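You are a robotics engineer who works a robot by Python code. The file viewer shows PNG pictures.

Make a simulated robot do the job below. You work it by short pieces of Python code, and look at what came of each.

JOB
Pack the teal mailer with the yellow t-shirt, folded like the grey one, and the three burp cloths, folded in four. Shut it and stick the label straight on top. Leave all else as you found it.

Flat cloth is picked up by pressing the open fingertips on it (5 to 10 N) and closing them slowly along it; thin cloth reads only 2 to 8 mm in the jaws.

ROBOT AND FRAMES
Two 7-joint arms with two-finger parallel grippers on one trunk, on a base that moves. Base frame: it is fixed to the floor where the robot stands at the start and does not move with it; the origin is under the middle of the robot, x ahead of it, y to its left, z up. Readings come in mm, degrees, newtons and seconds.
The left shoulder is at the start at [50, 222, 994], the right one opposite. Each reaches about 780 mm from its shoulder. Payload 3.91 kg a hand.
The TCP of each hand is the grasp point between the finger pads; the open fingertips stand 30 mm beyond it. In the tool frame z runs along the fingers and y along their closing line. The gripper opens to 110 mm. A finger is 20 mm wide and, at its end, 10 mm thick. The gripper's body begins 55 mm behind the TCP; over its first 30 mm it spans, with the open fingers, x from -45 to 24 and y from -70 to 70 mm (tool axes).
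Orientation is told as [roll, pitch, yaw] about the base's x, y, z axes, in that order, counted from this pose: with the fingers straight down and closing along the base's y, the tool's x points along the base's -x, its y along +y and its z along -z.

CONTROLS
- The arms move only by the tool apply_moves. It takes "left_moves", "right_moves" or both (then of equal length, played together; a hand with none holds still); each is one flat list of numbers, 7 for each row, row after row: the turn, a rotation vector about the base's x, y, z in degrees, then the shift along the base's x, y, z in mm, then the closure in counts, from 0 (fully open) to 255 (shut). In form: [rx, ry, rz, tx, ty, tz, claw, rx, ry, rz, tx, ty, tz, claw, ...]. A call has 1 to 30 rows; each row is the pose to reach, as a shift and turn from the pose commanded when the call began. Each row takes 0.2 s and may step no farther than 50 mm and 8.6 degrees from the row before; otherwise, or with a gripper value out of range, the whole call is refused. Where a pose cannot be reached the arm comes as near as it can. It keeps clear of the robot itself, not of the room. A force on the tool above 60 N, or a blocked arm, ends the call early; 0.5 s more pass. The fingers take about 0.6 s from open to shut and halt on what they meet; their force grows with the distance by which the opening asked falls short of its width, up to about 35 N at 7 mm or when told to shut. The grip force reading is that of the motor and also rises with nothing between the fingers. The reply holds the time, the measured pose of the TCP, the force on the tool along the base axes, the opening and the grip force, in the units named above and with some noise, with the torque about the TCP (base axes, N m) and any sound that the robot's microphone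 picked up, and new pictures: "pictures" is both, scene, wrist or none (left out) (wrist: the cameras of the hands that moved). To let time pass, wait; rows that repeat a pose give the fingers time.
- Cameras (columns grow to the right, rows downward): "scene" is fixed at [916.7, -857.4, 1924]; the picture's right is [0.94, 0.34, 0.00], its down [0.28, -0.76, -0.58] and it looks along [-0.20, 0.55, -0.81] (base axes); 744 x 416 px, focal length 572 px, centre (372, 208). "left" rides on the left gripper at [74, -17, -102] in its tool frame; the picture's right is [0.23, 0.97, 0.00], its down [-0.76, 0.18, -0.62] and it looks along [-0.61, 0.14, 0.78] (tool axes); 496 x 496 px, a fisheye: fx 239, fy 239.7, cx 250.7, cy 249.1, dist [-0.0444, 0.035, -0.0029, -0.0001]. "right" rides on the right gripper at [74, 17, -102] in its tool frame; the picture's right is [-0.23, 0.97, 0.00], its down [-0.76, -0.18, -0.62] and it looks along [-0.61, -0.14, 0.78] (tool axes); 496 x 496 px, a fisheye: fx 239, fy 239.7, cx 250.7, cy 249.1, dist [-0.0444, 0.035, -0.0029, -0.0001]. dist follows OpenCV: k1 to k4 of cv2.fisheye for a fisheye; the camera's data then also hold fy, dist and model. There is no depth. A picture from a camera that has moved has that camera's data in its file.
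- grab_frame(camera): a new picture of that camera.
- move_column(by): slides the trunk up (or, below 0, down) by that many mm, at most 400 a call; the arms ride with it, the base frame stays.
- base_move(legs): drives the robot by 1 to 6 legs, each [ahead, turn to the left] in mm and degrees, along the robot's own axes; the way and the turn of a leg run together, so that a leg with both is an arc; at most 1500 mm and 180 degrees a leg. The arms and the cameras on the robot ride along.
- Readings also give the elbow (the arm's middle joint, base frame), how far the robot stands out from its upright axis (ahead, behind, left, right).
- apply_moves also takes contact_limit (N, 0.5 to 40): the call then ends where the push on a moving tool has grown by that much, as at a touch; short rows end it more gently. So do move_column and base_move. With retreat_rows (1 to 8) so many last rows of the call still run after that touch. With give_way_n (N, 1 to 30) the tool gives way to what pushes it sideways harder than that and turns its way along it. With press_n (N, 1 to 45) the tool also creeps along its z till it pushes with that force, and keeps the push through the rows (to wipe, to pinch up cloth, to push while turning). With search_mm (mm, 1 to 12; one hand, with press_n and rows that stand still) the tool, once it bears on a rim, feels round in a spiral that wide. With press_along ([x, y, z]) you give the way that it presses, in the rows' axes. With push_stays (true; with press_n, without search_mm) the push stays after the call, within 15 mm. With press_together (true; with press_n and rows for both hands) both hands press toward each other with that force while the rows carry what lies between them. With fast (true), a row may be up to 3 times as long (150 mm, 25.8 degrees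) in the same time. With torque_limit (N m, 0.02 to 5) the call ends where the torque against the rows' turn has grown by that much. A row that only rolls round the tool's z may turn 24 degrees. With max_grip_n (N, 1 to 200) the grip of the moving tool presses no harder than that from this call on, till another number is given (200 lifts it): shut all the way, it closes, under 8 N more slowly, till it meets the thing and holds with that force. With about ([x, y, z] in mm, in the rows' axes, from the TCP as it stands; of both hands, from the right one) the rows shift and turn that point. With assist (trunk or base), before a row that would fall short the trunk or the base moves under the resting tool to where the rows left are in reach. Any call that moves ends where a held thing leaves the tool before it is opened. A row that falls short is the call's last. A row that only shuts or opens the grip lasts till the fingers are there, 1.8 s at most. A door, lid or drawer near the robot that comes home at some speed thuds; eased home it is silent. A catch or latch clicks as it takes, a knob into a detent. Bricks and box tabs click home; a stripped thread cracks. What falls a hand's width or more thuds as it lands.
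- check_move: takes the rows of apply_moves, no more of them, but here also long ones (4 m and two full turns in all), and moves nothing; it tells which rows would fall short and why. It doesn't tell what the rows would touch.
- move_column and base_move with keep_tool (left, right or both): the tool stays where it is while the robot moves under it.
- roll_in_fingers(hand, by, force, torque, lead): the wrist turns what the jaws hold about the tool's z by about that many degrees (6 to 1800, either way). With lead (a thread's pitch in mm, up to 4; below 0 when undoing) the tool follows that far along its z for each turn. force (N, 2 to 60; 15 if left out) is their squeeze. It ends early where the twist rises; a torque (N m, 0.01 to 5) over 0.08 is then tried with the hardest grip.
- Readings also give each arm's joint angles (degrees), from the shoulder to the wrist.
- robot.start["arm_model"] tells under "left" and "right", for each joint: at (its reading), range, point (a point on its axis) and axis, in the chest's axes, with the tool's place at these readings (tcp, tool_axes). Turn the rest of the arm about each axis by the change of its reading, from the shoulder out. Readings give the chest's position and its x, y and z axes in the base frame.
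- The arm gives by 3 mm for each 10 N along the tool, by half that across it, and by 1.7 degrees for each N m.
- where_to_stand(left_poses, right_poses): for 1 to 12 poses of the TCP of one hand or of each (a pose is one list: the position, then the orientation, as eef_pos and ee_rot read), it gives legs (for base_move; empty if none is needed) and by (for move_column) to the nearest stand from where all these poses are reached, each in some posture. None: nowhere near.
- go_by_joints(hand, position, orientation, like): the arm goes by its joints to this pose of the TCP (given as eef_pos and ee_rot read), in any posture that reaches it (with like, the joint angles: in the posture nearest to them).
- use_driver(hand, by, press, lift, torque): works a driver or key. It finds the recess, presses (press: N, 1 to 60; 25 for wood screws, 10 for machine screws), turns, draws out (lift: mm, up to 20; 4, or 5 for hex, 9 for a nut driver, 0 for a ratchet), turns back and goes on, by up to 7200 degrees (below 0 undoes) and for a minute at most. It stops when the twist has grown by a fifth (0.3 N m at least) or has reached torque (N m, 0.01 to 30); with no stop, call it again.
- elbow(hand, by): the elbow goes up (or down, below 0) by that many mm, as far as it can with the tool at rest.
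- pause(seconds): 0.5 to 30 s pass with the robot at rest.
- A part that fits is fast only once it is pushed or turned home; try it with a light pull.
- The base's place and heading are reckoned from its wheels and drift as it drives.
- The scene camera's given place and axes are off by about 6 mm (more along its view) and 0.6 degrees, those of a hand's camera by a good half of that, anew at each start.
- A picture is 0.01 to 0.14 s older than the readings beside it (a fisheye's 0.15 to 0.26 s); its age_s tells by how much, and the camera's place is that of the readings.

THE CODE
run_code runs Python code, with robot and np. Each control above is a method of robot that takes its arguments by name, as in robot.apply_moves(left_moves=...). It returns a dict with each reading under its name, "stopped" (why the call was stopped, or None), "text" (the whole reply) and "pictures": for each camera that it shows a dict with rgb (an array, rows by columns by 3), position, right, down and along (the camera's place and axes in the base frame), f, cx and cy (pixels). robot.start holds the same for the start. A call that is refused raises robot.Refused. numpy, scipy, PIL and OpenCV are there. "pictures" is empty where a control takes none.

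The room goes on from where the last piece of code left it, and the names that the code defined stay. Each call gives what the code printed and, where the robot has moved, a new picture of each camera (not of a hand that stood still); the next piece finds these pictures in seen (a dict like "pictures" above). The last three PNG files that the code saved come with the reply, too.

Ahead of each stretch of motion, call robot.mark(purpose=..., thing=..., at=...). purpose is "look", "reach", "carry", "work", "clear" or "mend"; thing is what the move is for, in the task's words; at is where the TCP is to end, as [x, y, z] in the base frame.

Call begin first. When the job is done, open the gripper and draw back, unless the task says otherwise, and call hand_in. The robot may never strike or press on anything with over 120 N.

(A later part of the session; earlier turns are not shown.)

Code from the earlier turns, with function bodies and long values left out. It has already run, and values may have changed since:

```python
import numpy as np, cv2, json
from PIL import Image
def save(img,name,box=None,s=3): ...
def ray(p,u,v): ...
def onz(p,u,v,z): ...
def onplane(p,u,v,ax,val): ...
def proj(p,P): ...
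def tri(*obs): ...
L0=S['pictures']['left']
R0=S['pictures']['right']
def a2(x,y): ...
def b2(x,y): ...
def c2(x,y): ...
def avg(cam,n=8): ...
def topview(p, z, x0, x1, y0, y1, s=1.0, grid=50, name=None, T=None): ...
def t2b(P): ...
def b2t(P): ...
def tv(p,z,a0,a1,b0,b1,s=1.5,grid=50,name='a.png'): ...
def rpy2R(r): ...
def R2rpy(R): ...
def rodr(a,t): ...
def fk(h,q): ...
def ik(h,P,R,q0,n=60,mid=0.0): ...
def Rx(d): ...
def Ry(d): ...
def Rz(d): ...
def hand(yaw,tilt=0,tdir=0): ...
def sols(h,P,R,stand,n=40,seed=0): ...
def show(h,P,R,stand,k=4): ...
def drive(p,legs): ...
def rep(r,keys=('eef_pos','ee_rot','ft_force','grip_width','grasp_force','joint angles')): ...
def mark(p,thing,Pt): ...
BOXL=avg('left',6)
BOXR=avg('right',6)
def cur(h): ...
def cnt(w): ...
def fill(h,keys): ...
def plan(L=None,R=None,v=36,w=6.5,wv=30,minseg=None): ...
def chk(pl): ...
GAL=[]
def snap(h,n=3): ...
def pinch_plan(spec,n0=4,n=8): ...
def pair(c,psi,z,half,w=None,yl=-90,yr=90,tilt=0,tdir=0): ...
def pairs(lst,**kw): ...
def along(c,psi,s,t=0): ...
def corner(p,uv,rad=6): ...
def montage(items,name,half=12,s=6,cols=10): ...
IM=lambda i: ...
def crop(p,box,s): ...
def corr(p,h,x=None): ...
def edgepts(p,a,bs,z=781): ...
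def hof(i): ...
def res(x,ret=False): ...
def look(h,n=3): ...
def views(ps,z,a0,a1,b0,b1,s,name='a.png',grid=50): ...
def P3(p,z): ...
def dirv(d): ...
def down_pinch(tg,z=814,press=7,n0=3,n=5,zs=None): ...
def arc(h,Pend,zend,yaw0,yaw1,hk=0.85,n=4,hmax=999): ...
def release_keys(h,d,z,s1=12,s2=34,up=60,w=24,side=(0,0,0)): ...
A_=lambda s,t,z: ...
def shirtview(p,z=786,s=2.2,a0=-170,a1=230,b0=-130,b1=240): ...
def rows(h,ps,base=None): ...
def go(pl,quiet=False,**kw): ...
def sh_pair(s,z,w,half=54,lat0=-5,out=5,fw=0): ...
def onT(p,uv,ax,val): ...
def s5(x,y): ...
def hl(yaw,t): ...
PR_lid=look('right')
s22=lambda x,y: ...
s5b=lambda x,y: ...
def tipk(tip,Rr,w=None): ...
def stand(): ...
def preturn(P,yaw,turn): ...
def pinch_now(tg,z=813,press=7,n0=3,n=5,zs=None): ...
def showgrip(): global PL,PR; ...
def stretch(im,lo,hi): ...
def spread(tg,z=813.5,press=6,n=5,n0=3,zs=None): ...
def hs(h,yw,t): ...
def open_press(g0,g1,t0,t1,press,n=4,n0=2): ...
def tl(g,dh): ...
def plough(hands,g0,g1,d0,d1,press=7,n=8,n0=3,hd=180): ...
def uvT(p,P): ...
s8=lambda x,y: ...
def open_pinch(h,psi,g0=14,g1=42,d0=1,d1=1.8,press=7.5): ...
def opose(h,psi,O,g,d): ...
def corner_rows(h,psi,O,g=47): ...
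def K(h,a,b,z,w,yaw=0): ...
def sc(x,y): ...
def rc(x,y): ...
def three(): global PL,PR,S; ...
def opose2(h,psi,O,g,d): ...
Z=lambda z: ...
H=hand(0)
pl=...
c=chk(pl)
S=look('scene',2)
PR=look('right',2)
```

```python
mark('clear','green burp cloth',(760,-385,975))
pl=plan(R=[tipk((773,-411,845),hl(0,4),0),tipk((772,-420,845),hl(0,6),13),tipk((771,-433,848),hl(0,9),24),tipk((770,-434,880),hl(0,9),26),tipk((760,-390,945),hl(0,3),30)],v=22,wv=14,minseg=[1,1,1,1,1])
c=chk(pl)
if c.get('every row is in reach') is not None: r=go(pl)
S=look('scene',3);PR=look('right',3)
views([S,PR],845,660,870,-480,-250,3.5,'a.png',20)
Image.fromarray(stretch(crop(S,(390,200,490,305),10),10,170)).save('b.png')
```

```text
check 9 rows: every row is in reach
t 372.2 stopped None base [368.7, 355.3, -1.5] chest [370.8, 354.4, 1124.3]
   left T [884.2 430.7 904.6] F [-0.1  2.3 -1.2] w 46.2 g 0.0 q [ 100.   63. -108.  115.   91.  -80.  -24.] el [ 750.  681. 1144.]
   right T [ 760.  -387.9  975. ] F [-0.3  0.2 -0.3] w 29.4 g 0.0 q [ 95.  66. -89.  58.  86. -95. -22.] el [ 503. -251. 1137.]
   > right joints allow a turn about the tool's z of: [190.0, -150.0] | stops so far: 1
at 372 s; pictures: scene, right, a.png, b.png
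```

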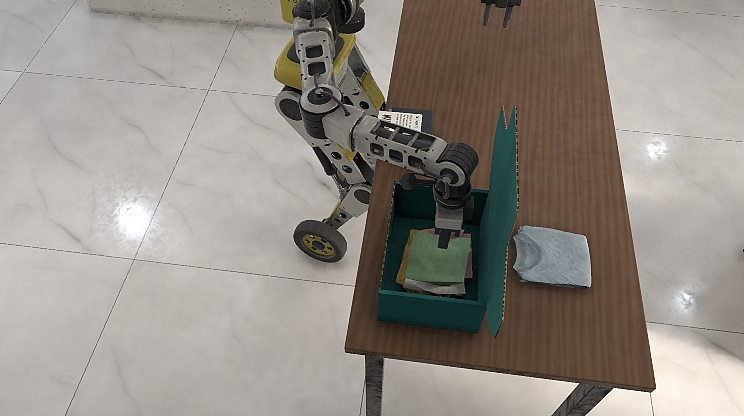

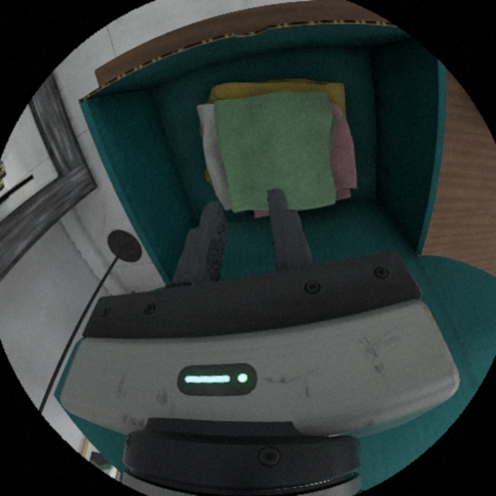

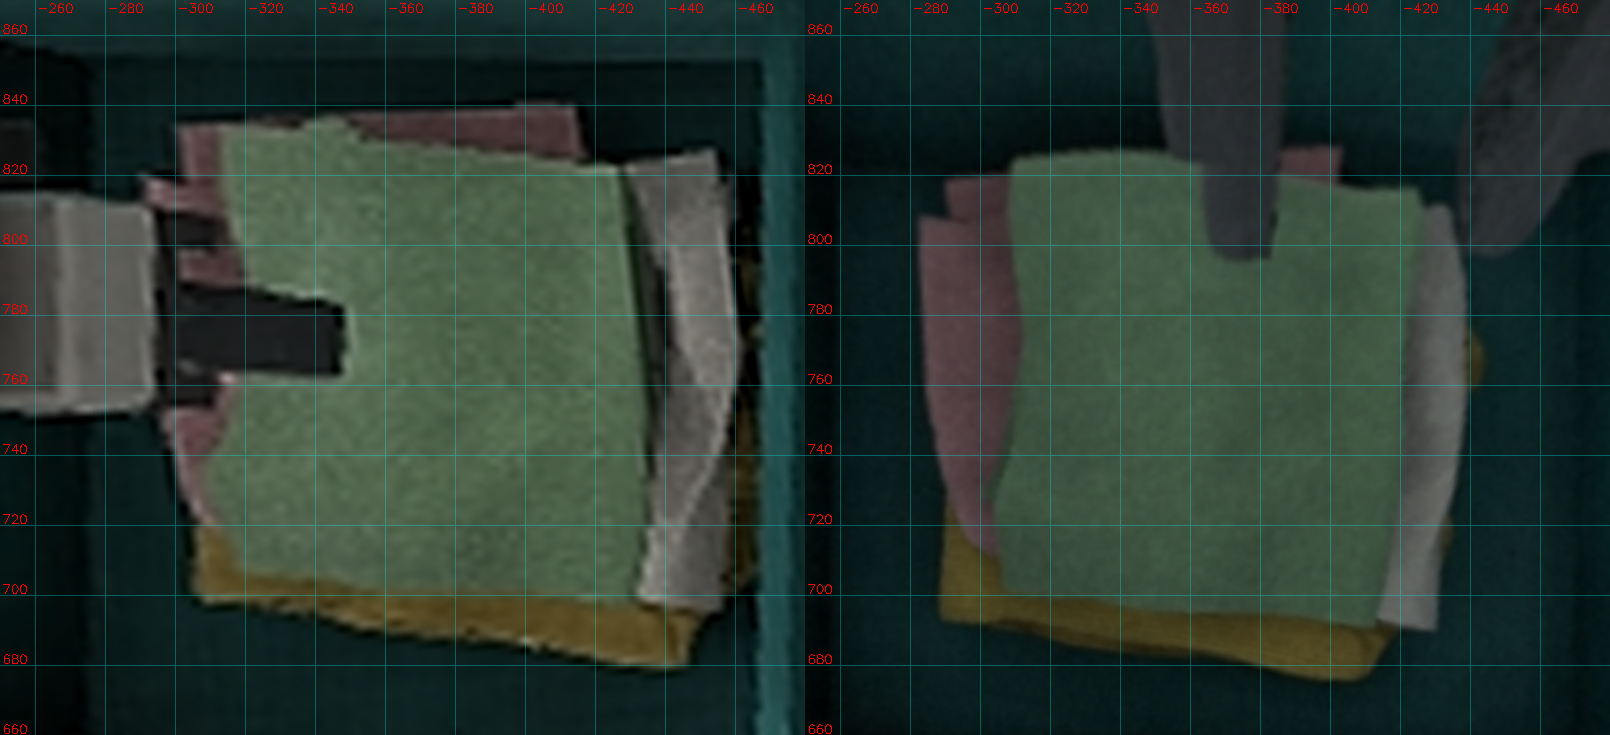

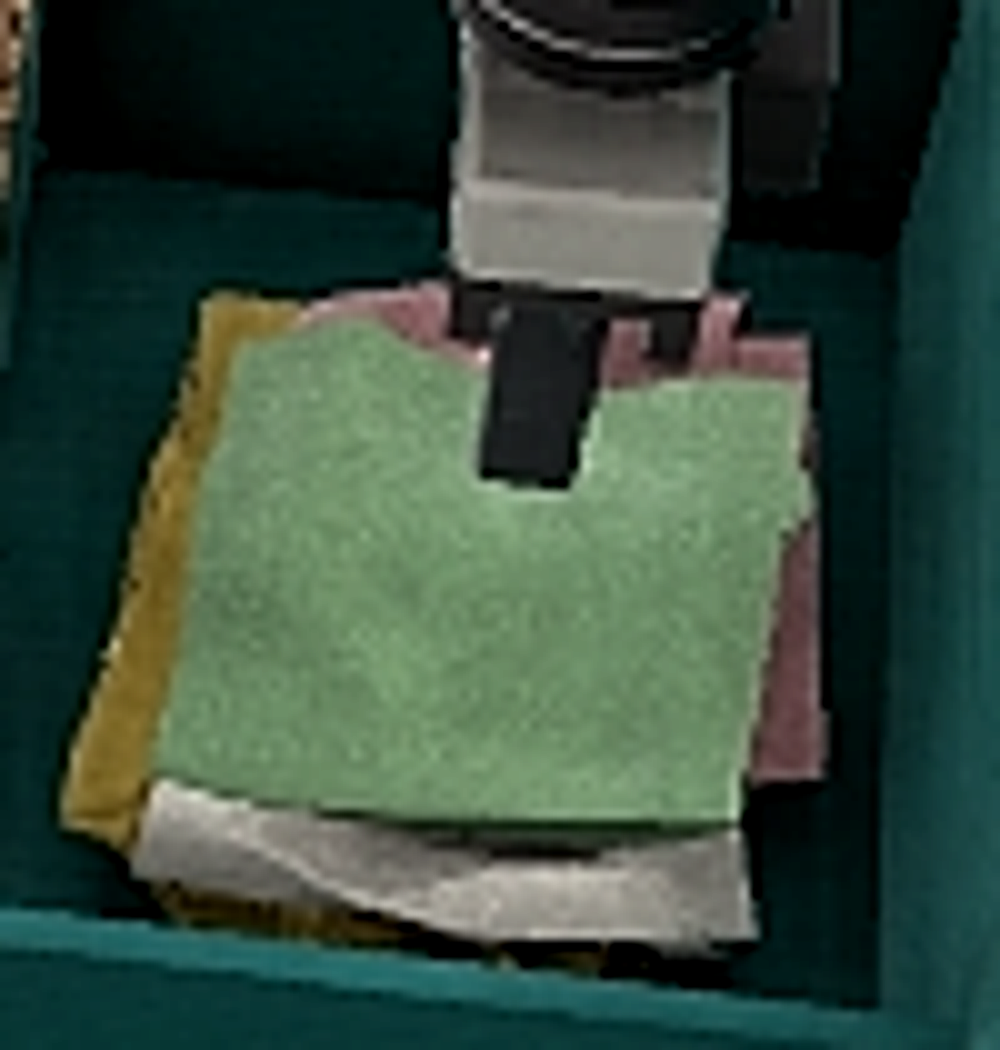

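```python
S=look('scene',6)
Image.fromarray((np.clip(crop(S,(360,90,540,350),6)/200,0,1)**0.7*255).astype(np.uint8)).save('a.png')
for i,g in enumerate(GAL):
    try: print(i,b2t(g['position']).round(),b2t(g['along']).round(2))
    except Exception as e: print(i,type(g),e)
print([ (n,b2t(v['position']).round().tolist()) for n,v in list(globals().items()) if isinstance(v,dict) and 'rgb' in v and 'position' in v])
save(PR_lid['rgb'],'b.png',s=2.5)
print(robot.start['pictures'].keys())
```

```text
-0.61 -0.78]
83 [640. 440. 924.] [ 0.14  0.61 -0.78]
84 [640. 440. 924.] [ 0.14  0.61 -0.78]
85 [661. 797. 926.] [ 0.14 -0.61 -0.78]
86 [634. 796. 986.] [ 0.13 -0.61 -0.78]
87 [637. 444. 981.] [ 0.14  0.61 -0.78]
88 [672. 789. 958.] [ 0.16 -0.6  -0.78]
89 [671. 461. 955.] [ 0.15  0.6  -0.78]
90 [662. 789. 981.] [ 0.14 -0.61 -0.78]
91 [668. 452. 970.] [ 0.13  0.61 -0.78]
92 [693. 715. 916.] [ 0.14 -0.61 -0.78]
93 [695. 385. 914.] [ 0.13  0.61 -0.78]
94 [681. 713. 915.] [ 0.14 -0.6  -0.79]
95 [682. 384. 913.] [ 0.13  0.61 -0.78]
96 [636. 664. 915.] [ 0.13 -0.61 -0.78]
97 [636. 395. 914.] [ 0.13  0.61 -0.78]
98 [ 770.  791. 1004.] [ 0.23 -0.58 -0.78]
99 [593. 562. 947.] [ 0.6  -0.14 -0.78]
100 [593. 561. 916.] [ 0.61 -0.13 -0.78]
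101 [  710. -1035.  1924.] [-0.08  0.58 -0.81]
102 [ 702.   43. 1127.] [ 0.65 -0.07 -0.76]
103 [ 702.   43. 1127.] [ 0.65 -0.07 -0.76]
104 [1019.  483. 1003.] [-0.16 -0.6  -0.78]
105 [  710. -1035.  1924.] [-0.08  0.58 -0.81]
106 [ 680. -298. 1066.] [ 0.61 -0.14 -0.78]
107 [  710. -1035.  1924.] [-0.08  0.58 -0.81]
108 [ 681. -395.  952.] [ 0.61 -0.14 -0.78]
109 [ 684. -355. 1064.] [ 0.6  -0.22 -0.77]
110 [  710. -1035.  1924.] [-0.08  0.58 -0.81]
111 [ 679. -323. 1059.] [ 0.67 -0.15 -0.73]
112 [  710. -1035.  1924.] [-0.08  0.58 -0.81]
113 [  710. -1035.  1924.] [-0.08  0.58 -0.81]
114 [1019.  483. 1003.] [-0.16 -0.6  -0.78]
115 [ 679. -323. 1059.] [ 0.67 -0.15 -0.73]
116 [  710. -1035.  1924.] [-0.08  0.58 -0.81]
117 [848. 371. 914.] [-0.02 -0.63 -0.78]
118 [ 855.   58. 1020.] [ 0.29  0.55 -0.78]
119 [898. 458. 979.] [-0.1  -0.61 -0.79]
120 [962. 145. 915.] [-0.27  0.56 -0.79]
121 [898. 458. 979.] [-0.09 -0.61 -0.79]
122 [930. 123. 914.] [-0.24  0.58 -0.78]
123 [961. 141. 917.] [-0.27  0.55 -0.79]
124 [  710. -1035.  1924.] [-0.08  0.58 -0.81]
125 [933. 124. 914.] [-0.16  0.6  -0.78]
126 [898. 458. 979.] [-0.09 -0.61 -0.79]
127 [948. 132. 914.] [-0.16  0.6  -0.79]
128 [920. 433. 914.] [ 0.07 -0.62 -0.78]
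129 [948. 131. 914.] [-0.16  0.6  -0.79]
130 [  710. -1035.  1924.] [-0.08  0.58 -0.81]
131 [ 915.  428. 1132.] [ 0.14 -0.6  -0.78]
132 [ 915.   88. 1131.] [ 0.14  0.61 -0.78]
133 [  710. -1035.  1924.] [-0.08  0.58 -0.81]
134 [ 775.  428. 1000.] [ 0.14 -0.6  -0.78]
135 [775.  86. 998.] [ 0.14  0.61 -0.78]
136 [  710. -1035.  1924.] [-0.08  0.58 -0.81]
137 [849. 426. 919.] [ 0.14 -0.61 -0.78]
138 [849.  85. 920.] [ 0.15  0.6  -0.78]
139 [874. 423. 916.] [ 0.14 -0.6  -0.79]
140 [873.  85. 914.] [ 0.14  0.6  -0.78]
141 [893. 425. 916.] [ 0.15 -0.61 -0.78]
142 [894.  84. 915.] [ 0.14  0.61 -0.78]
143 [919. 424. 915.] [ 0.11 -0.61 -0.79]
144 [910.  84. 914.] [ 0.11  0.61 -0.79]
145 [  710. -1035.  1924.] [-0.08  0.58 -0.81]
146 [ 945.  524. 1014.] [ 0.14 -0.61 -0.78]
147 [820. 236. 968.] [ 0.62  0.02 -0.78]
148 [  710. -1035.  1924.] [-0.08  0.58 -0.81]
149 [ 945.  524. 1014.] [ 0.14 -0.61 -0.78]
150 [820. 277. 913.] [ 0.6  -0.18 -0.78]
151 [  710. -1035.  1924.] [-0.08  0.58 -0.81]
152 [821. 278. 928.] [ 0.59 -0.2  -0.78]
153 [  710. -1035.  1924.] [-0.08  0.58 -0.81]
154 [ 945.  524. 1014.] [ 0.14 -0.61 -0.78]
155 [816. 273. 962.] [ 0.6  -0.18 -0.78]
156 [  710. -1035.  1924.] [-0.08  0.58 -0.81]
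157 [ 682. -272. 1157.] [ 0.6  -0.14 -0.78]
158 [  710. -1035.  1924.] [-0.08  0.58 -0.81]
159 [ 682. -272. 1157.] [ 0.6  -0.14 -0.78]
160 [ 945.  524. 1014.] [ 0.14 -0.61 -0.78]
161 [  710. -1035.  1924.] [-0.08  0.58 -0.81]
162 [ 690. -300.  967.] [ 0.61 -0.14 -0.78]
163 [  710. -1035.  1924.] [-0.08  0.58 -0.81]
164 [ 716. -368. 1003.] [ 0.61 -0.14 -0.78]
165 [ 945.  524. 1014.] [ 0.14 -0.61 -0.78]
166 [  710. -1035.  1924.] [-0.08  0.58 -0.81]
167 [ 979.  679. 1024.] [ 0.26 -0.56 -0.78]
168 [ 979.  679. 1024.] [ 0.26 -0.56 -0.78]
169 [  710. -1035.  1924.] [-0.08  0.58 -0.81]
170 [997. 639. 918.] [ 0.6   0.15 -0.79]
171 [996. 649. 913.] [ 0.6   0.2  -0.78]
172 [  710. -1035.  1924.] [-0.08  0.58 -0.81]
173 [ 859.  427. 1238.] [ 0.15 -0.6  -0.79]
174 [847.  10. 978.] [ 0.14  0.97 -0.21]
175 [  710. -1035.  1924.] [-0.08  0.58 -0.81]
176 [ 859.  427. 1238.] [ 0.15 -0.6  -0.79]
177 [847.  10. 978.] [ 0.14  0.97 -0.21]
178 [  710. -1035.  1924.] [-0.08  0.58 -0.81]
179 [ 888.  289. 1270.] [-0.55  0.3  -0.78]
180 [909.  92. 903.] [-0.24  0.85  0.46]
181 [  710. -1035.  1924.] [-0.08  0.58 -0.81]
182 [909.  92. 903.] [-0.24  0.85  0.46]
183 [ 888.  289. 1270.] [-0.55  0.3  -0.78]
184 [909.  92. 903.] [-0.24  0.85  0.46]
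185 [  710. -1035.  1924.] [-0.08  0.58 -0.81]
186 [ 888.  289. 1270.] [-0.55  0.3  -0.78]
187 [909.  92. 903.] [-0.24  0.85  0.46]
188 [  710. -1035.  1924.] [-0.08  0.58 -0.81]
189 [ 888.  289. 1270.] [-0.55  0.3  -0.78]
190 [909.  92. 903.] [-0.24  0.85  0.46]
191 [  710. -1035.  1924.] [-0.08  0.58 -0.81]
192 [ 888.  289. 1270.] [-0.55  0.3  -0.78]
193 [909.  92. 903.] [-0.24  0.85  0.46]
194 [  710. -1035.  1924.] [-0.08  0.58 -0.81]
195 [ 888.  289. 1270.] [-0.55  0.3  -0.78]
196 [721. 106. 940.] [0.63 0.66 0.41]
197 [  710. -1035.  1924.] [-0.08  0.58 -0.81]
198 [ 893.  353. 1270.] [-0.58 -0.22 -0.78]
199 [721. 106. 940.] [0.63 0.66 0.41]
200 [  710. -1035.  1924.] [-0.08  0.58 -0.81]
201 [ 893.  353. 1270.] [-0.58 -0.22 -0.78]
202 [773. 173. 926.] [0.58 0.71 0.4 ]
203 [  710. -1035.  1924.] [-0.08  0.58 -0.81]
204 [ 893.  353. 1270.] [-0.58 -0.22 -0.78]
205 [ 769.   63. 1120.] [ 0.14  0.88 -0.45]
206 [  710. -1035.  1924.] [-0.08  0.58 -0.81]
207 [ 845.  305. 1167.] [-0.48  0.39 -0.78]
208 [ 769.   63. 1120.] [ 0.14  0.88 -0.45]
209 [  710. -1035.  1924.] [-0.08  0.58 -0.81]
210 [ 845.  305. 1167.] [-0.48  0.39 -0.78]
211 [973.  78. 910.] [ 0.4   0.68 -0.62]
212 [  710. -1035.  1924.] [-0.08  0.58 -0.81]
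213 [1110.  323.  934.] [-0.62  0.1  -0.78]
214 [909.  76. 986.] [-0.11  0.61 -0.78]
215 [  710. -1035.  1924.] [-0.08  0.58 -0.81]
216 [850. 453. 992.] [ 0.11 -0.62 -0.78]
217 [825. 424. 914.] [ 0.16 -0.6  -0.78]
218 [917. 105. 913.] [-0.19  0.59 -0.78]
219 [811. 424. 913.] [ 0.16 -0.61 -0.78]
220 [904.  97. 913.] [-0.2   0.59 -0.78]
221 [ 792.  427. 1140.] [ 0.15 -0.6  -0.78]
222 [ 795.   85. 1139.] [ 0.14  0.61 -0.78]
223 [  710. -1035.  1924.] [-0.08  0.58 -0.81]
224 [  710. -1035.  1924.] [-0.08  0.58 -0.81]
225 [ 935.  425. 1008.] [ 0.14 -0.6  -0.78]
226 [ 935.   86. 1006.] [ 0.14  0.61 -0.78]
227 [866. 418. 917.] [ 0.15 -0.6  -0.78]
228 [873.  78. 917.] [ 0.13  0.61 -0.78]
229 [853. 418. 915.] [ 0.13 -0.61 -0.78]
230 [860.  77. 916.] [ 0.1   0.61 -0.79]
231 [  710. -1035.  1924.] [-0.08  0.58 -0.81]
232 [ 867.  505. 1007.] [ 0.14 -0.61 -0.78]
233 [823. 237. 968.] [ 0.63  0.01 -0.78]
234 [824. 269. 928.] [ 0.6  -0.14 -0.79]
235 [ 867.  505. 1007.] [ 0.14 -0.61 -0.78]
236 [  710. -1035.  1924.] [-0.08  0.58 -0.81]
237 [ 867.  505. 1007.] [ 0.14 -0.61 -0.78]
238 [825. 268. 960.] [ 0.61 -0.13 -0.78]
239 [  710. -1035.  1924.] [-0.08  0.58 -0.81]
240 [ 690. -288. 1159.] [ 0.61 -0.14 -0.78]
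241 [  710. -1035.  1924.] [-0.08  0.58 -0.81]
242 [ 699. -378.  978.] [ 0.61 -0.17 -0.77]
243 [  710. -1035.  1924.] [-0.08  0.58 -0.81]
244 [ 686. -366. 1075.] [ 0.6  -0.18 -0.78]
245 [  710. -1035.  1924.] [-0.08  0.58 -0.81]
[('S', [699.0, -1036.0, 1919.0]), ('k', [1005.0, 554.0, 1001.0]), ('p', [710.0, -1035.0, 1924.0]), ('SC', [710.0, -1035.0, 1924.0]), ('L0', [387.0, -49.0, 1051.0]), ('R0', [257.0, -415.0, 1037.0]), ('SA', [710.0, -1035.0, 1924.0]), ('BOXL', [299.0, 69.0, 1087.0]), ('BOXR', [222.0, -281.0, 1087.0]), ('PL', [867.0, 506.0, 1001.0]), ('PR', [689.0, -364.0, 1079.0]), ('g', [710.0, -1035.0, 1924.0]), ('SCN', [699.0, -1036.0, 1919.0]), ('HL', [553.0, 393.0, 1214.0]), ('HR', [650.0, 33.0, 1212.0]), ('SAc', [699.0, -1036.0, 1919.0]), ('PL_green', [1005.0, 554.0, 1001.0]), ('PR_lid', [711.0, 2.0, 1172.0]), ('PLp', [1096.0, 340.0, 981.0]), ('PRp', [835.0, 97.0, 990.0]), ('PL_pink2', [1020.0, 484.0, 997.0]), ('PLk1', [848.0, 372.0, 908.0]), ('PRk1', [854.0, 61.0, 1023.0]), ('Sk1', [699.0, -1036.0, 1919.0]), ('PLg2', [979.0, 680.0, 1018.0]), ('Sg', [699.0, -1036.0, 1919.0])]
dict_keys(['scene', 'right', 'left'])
at 372 s; pictures: a.png, b.png
```

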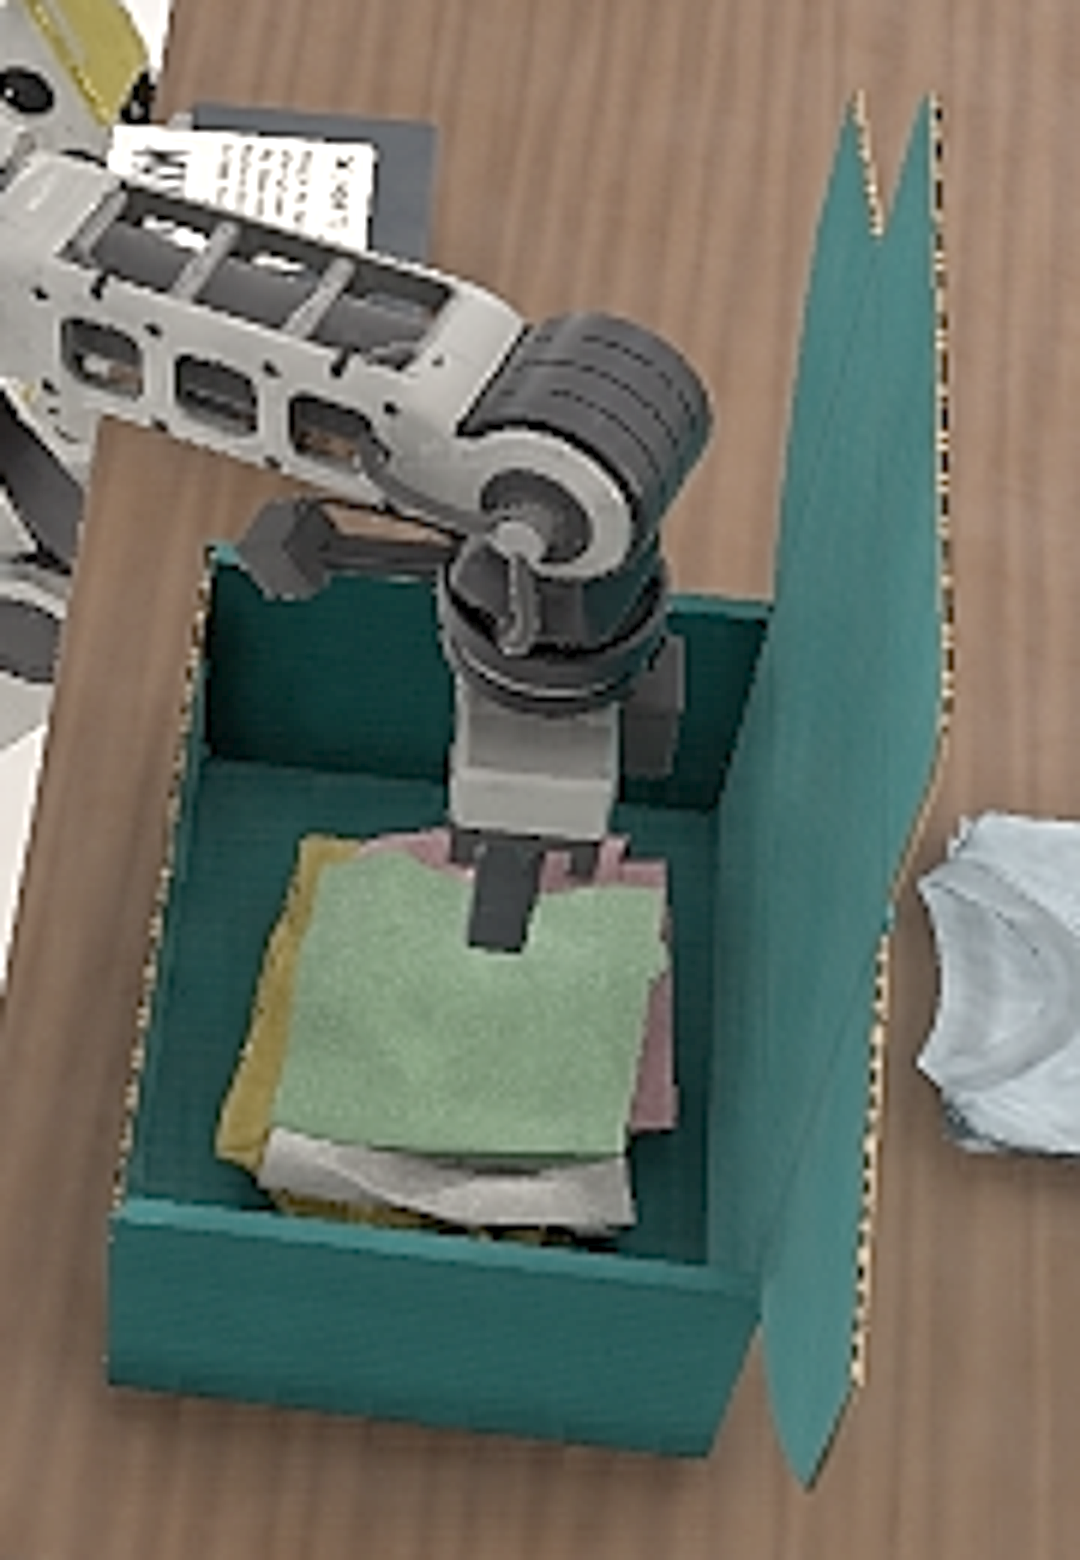

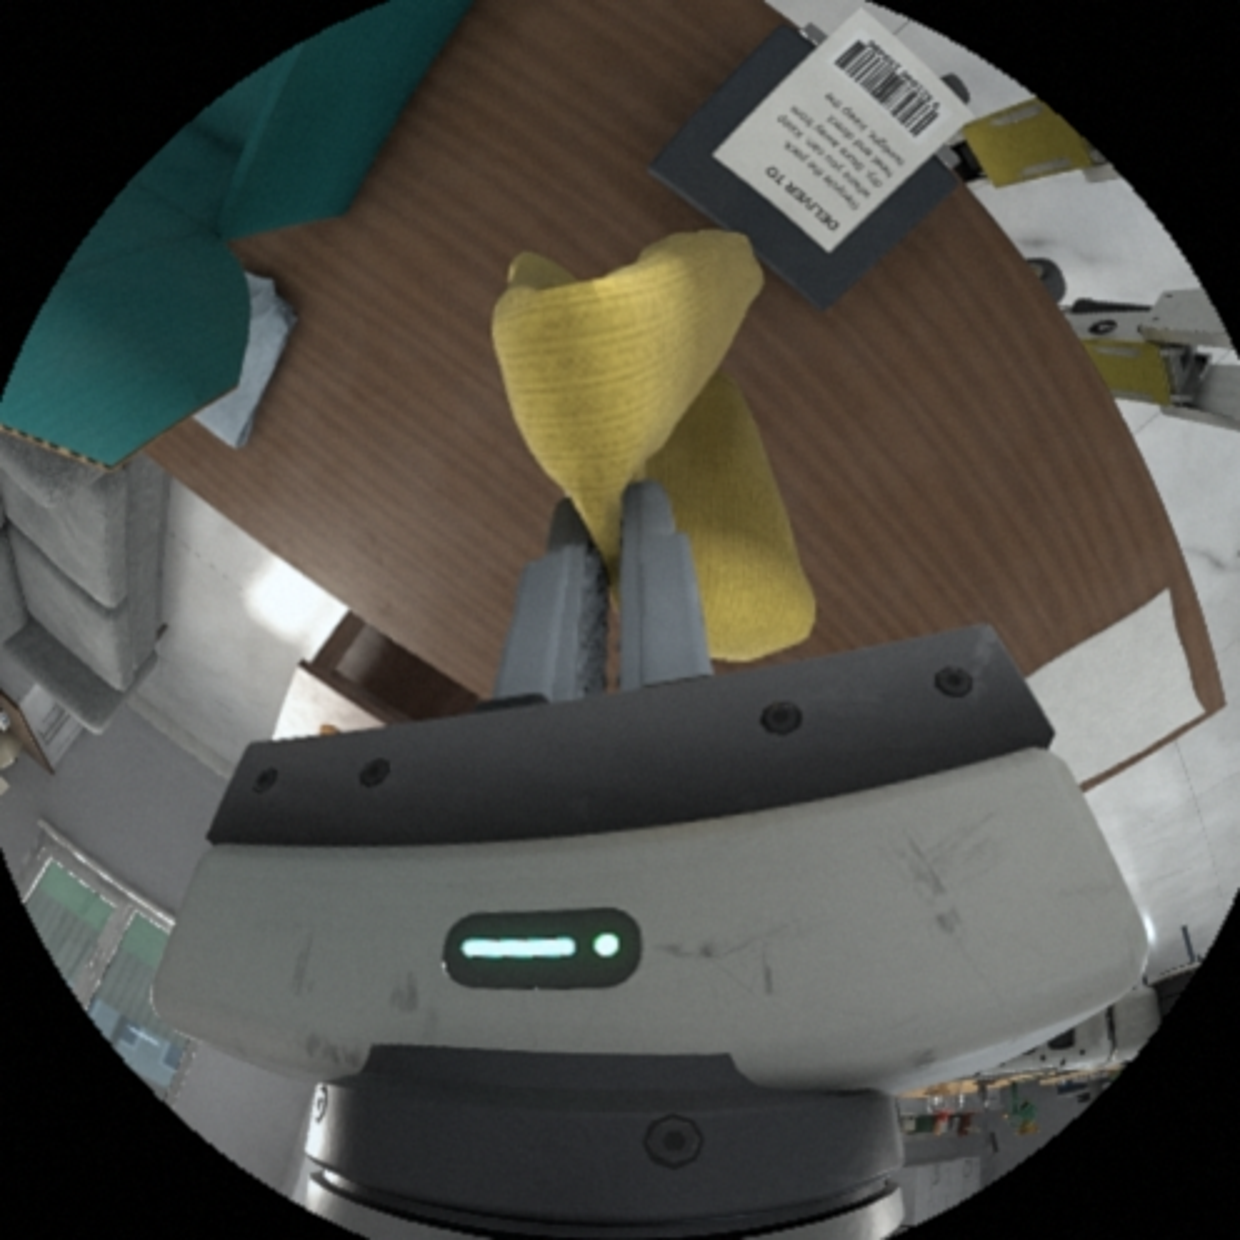

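```python
import cv2
def planeview(p,O,ex,ey,x0,x1,y0,y1,s=1.5,grid=50,gam=0.7,top=160):
    xs=np.arange(x0,x1,1/s);ys=np.arange(y1,y0,-1/s);X,Y=np.meshgrid(xs,ys)
    P=np.array(O,float)+X[...,None]*np.array(ex,float)+Y[...,None]*np.array(ey,float)
    uv=proj(p,t2b(P)).astype(np.float32)
    im=cv2.remap(p['rgb'],uv[...,0],uv[...,1],cv2.INTER_CUBIC)
    im=np.ascontiguousarray((np.clip(im/top,0,1)**gam*255).astype(np.uint8))
    if grid:
        ov=im.copy()
        for x in np.arange(np.ceil(x0/grid)*grid,x1,grid):
            u=int((x-x0)*s);cv2.line(ov,(u,0),(u,im.shape[0]),(255,255,0),1);cv2.putText(im,str(int(x)),(u+2,12),0,0.4,(255,0,0),1);cv2.putText(ov,str(int(x)),(u+2,12),0,0.4,(255,0,0),1)
        for y in np.arange(np.ceil(y0/grid)*grid,y1,grid):
            v=int((y1-y)*s);cv2.line(ov,(0,v),(im.shape[1],v),(255,255,0),1);cv2.putText(im,str(int(y)),(2,v-2),0,0.4,(255,0,0),1);cv2.putText(ov,str(int(y)),(2,v-2),0,0.4,(255,0,0),1)
        im=cv2.addWeighted(im,0.7,ov,0.3,0)
    return im
def lv(p,a=862,s=1.6): return planeview(p,(a,0,0),(0,-1,0),(0,0,1),70,660,860,1220,s)
A=[lv(BOXL),lv(BOXR),lv(corr(GAL[240],'right')),lv(S)]
Image.fromarray(np.vstack([np.hstack(A[:2]),np.hstack(A[2:])])).save('a.png')
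Image.fromarray(np.hstack([BOXL['rgb'],BOXR['rgb'],R0['rgb'],L0['rgb']])).save('b.png')
```

```text
at 372 s; pictures: a.png, b.png
```

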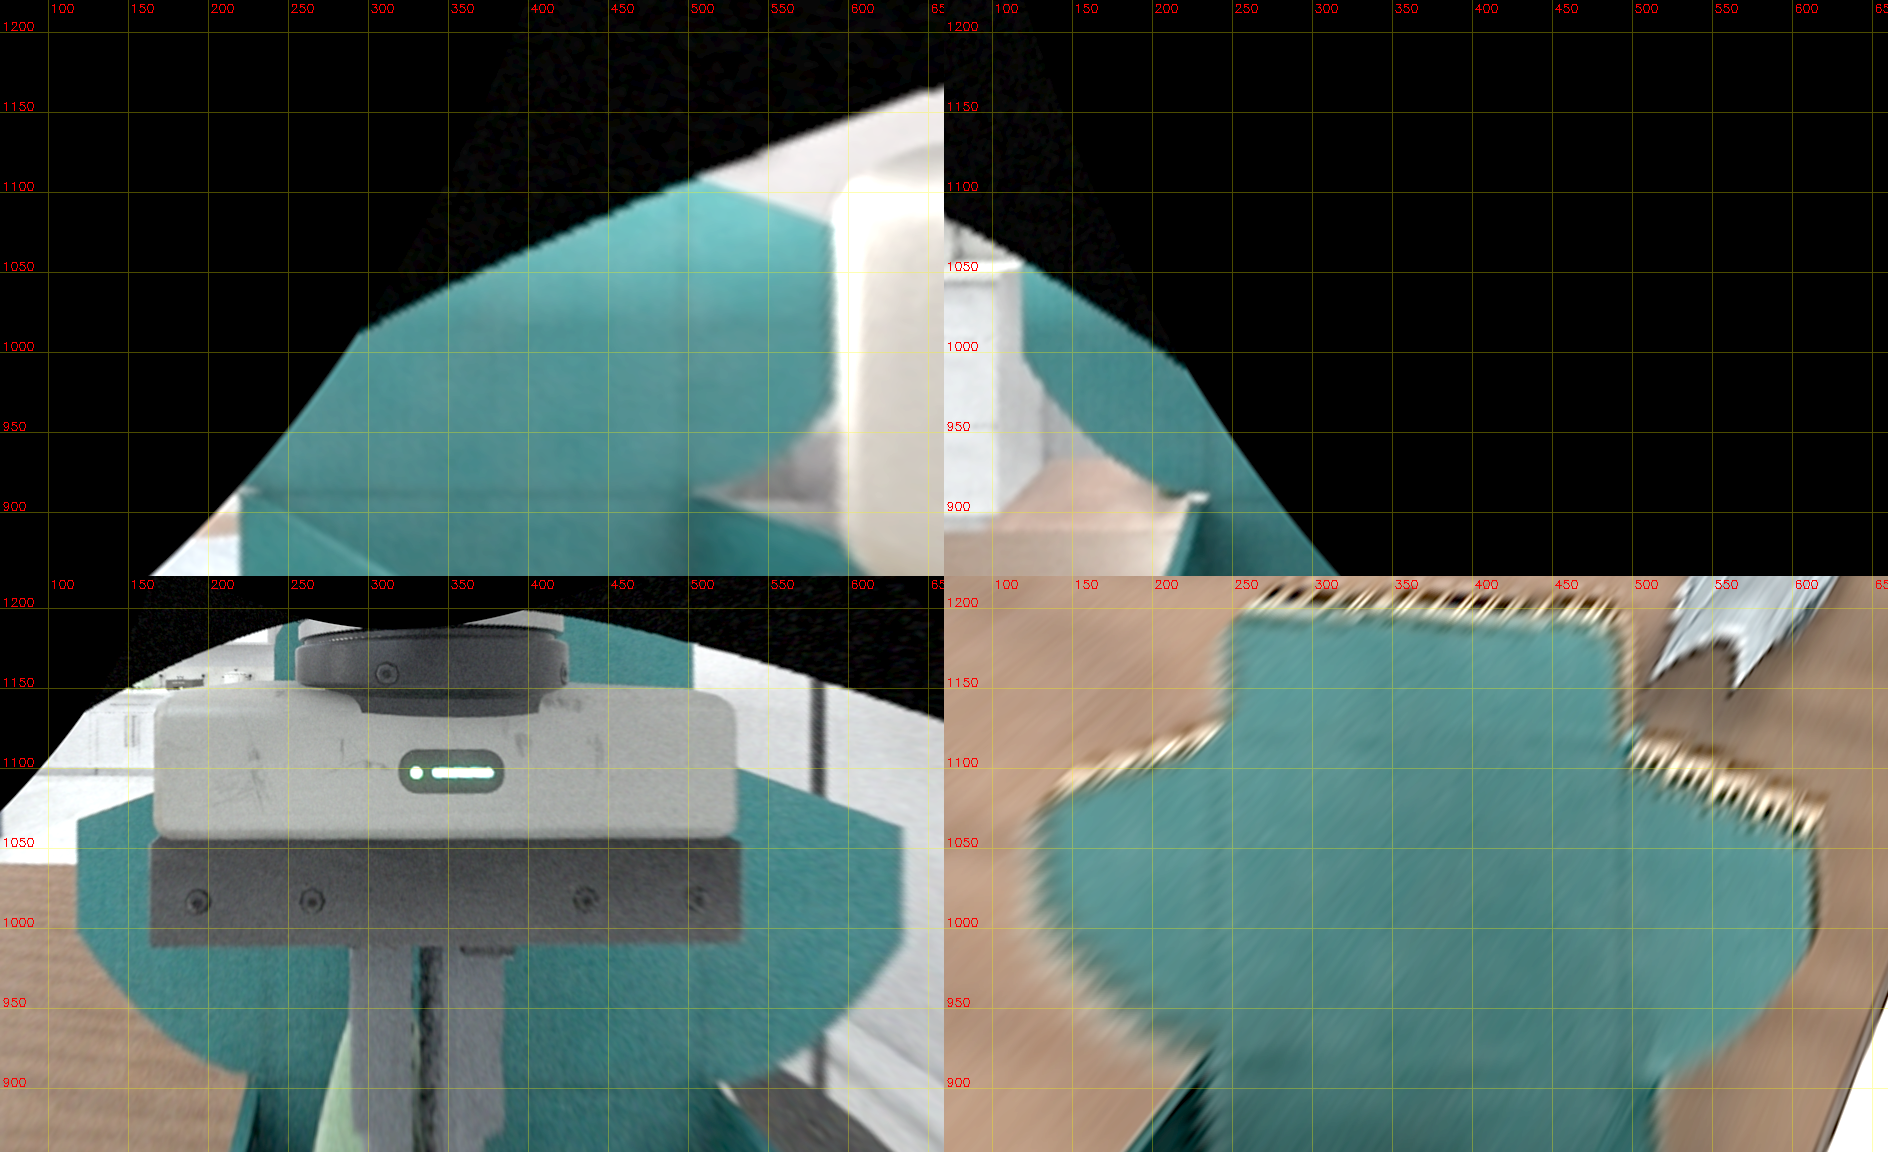

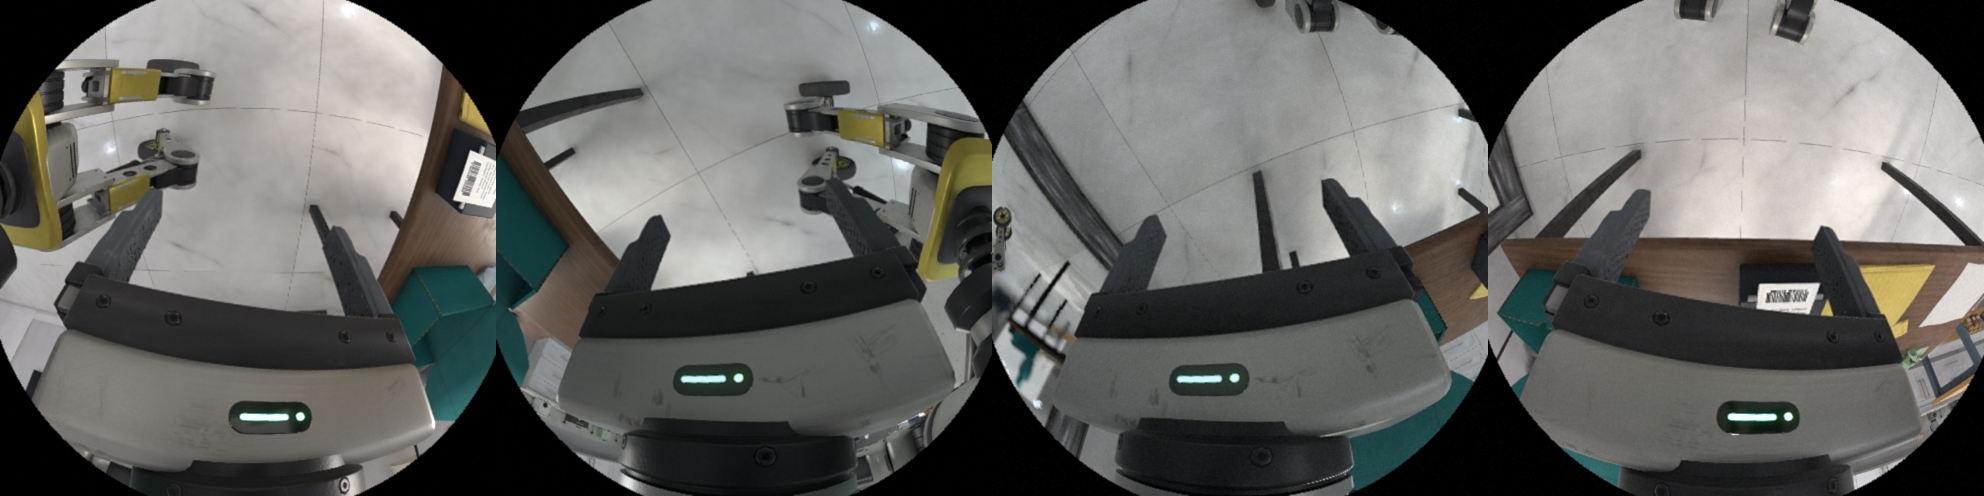

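```python
def best(h,P,Rr,st,n=14):
    o=sols(h,P,Rr,st,n)
    o=[x for x in o if x[1][2]<0] or o
    return (round(o[0][0]),o[0][1].round().astype(int).tolist()) if o else None
def lab(hd,pitch,side):
    """fingers towards heading hd, pitched down; closing line upright; camera to the left (side=1) or right (-1)"""
    z=dirv(hd)*np.cos(np.radians(pitch))+[0,0,-np.sin(np.radians(pitch))];x=dirv(hd+90)*side;return np.stack([x,np.cross(z,x),z],1)
poses=[('left',(862,-151,1140),hand(-90)),('right',(862,-579,1140),hand(90)),('right',(862,-579,1080),hand(90)),
       ('left',(682,-236,989),hand(0,20,0)),('right',(682,-494,989),hand(0,20,0)),
       ('right',(620,-365,975),lab(0,25,-1)),('left',(730,-365,960),hand(0)),
       ('left',(572,17,853),lab(0,0,1)),('left',(572,17,853),lab(0,0,-1)),('left',(690,-365,930),lab(0,15,1)),('left',(690,-365,930),lab(0,15,-1))]
for st in[(320,-340,0,1125),(320,-340,0,1200),(270,-300,0,1200),(220,-250,0,1125)]:
    print(st)
    for h,P,Rr in poses: print('  ',h,P,best(h,P,Rr,st))
```

```text
(320, -340, 0, 1125)
   left (862, -151, 1140) (19, [127, 20, -123, 57, -52, 96, 118])
   right (862, -579, 1140) (17, [127, 26, -121, 57, -56, 98, 114])
   right (862, -579, 1080) (23, [124, 30, -124, 66, -57, 89, 117])
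   left (682, -236, 989) (13, [130, 32, -120, 131, -90, 64, -85])
   right (682, -494, 989) (9, [95, 50, -85, 135, 79, -92, 84])
   right (620, -365, 975) None
   left (730, -365, 960) (31, [110, 8, -109, 91, 110, -75, 78])
   left (572, 17, 853) (18, [34, 87, -122, 126, -88, -90, 52])
   left (572, 17, 853) (19, [-9, 87, -78, 125, 91, 87, 52])
   left (690, -365, 930) (22, [5, -1, -63, 122, -59, -80, -41])
   left (690, -365, 930) (22, [4, -1, -63, 122, 121, 79, -41])
(320, -340, 0, 1200)
   left (862, -151, 1140) (22, [123, 24, -125, 67, -55, 85, 122])
   right (862, -579, 1140) (22, [123, 30, -125, 68, -58, 87, 118])
   right (862, -579, 1080) (17, [120, 31, -130, 72, 122, -78, -61])
   left (682, -236, 989) (12, [115, 30, -123, 132, -108, 65, -76])
   right (682, -494, 989) (8, [57, 46, -63, 136, 55, -103, 76])
   right (620, -365, 975) (8, [-8, 8, -65, 136, -59, -85, -44])
   left (730, -365, 960) (33, [90, 10, -99, 91, 90, -81, 81])
   left (572, 17, 853) (34, [-24, 73, -60, 109, -94, -81, 56])
   left (572, 17, 853) (31, [-13, 74, -73, 109, 88, 84, 56])
   left (690, -365, 930) (31, [11, 8, -72, 113, -58, -81, -21])
   left (690, -365, 930) (29, [16, 9, -76, 113, 125, 86, -18])
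(270, -300, 0, 1200)
   left (862, -151, 1140) (23, [113, 10, -119, 41, -57, 92, 116])
   right (862, -579, 1140) (22, [115, 24, -122, 43, -59, 93, 103])
   right (862, -579, 1080) (19, [98, 30, -93, 49, -86, 96, 109])
   left (682, -236, 989) (27, [112, 22, -120, 117, -102, 63, -83])
   right (682, -494, 989) (18, [84, 56, -90, 126, 65, -81, 72])
   right (620, -365, 975) (6, [8, 20, -62, 138, -41, -90, -36])
   left (730, -365, 960) (22, [90, -1, -100, 70, 93, -81, 71])
   left (572, 17, 853) (33, [-26, 63, -45, 111, -94, -66, 47])
   left (572, 17, 853) (33, [-3, 69, -75, 111, 94, 78, 47])
   left (690, -365, 930) (22, [17, -1, -68, 100, -54, -77, -21])
   left (690, -365, 930) (26, [29, 3, -80, 100, 136, 88, -12])
(220, -250, 0, 1125)
   left (862, -151, 1140) None
   right (862, -579, 1140) None
   right (862, -579, 1080) None
   left (682, -236, 989) (38, [114, 15, -109, 100, 91, -71, 84])
   right (682, -494, 989) (29, [91, 59, -83, 115, 78, -85, 55])
   right (620, -365, 975) None
   left (730, -365, 960) (4, [96, -19, -97, 35, 101, -89, 54])
   left (572, 17, 853) (17, [-30, 54, -27, 127, -81, -50, 24])
   left (572, 17, 853) (17, [-21, 62, -40, 127, 102, 59, 26])
   left (690, -365, 930) (17, [49, -6, -82, 92, -27, -93, -11])
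   left (690, -365, 930) (15, [44, -7, -77, 92, 149, 91, -15])
at 372 s; pictures: none, as the robot has not moved
```

```python
s0=stand();print(s0)
def rf(x,y,z): return np.r_[along(s0[:2],s0[2],x,y),z]
pl=plan(L=[((880,415,960),hand(-94),40),((874,395,1030),hand(-100),30),(rf(390,214,1072),hand(-90+s0[2]),26)],
        R=[((748,-320,1030),hand(8),28),((745,-170,1062),hand(35),26),(rf(390,-214,1072),hand(90+s0[2]),26)],v=40,w=7.5)
c=chk(pl)
legs=[[-235,102],[-478,0],[0,-88]]
p=drive(s0,legs);print(p)
if c.get('every row is in reach') is not None:
    mark('reach','teal mailer',(862,-579,1085))
    r=go(pl)
    r=robot.move_column(by=80);rep(r)
```

```text
[436.58141112 267.53401926 -13.94      ]
check 14 rows: every row is in reach
[ 2.56669647e+02 -3.33840492e+02  6.00000000e-02]
t 376.0 stopped None base [368.7, 355.3, -1.5] chest [370.7, 354.4, 1124.8]
   left T [ 866.3  381.2 1072.4] F [-0.4  1.9  0.7] w 26.3 g 0.0 q [116.  53. -95. 111. 110. -99. -31.] el [ 766.  646. 1208.]
   right T [ 763.4  -34.5 1072. ] F [-2.4  0.1  0.7] w 26.3 g 0.0 q [ 104.   52.  -80.  111.  106. -106.  -28.] el [ 564. -225. 1175.]
   > left joints allow a turn about the tool's z of: [140.0, -210.0] | right joints allow a turn about the tool's z of: [200.0, -140.0] | stops so far: 1
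t 377.5 stopped None base [368.7, 355.3, -1.5] chest [370.9, 354.4, 1204.9]
   left T [ 866.5  381.3 1151.2] F [-0.4  2.1  0. ] w 26.3 g 0.1 q [116.  53. -96. 111. 110. -99. -31.] el [ 765.  646. 1290.]
   right T [ 763.7  -34.4 1151.3] F [-2.2  0.5  0.9] w 26.3 g 0.1 q [ 104.   52.  -80.  111.  106. -106.  -28.] el [ 565. -225. 1255.]
   > stops so far: 1
at 378 s; pictures: scene, right, left
```

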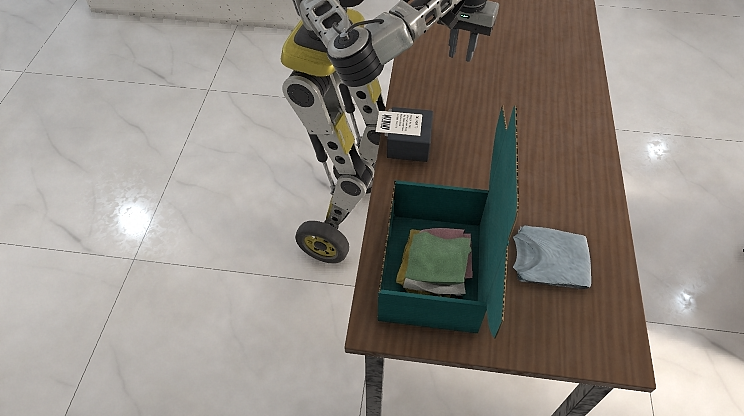

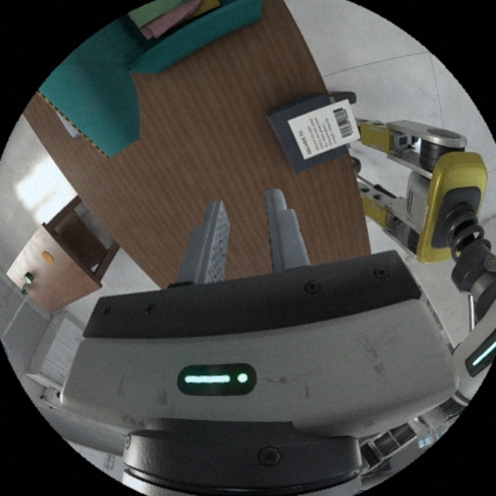

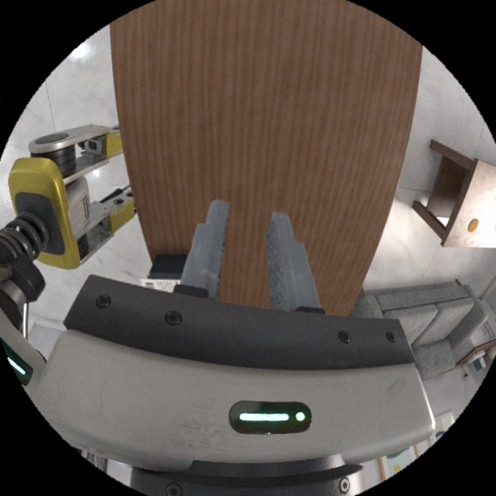

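```python
legs=[[-210,102],[-505,0],[0,-88]];print(drive(stand(),legs))
r=robot.base_move(legs=legs);rep(r);print(stand())
S=look('scene',3);PL=look('left',3);PR=look('right',3)
views([PL,PR],907,600,900,-560,-170,2.4,'a.png',20)
```

```text
[ 2.73173711e+02 -3.47670921e+02  6.00000000e-02]
t 388.4 stopped None base [367.7, -240.7, 13.5] chest [369.0, -240.8, 1204.9]
   left T [ 692.   -92.5 1151.9] F [ 0.7  2.4 -0.6] w 26.3 g 0.1 q [116.  53. -95. 111. 110. -99. -31.] el [ 526.  138. 1290.]
   right T [ 700.7 -520.6 1151.9] F [-2.1 -0.4  1.6] w 26.3 g 0.1 q [ 103.   52.  -79.  111.  106. -107.  -28.] el [ 557. -756. 1254.]
   > stops so far: 1 | cut short: leg 1
[ 307.21628508 -314.25775119    1.06      ]
at 388 s; pictures: scene, right, left, a.png
```

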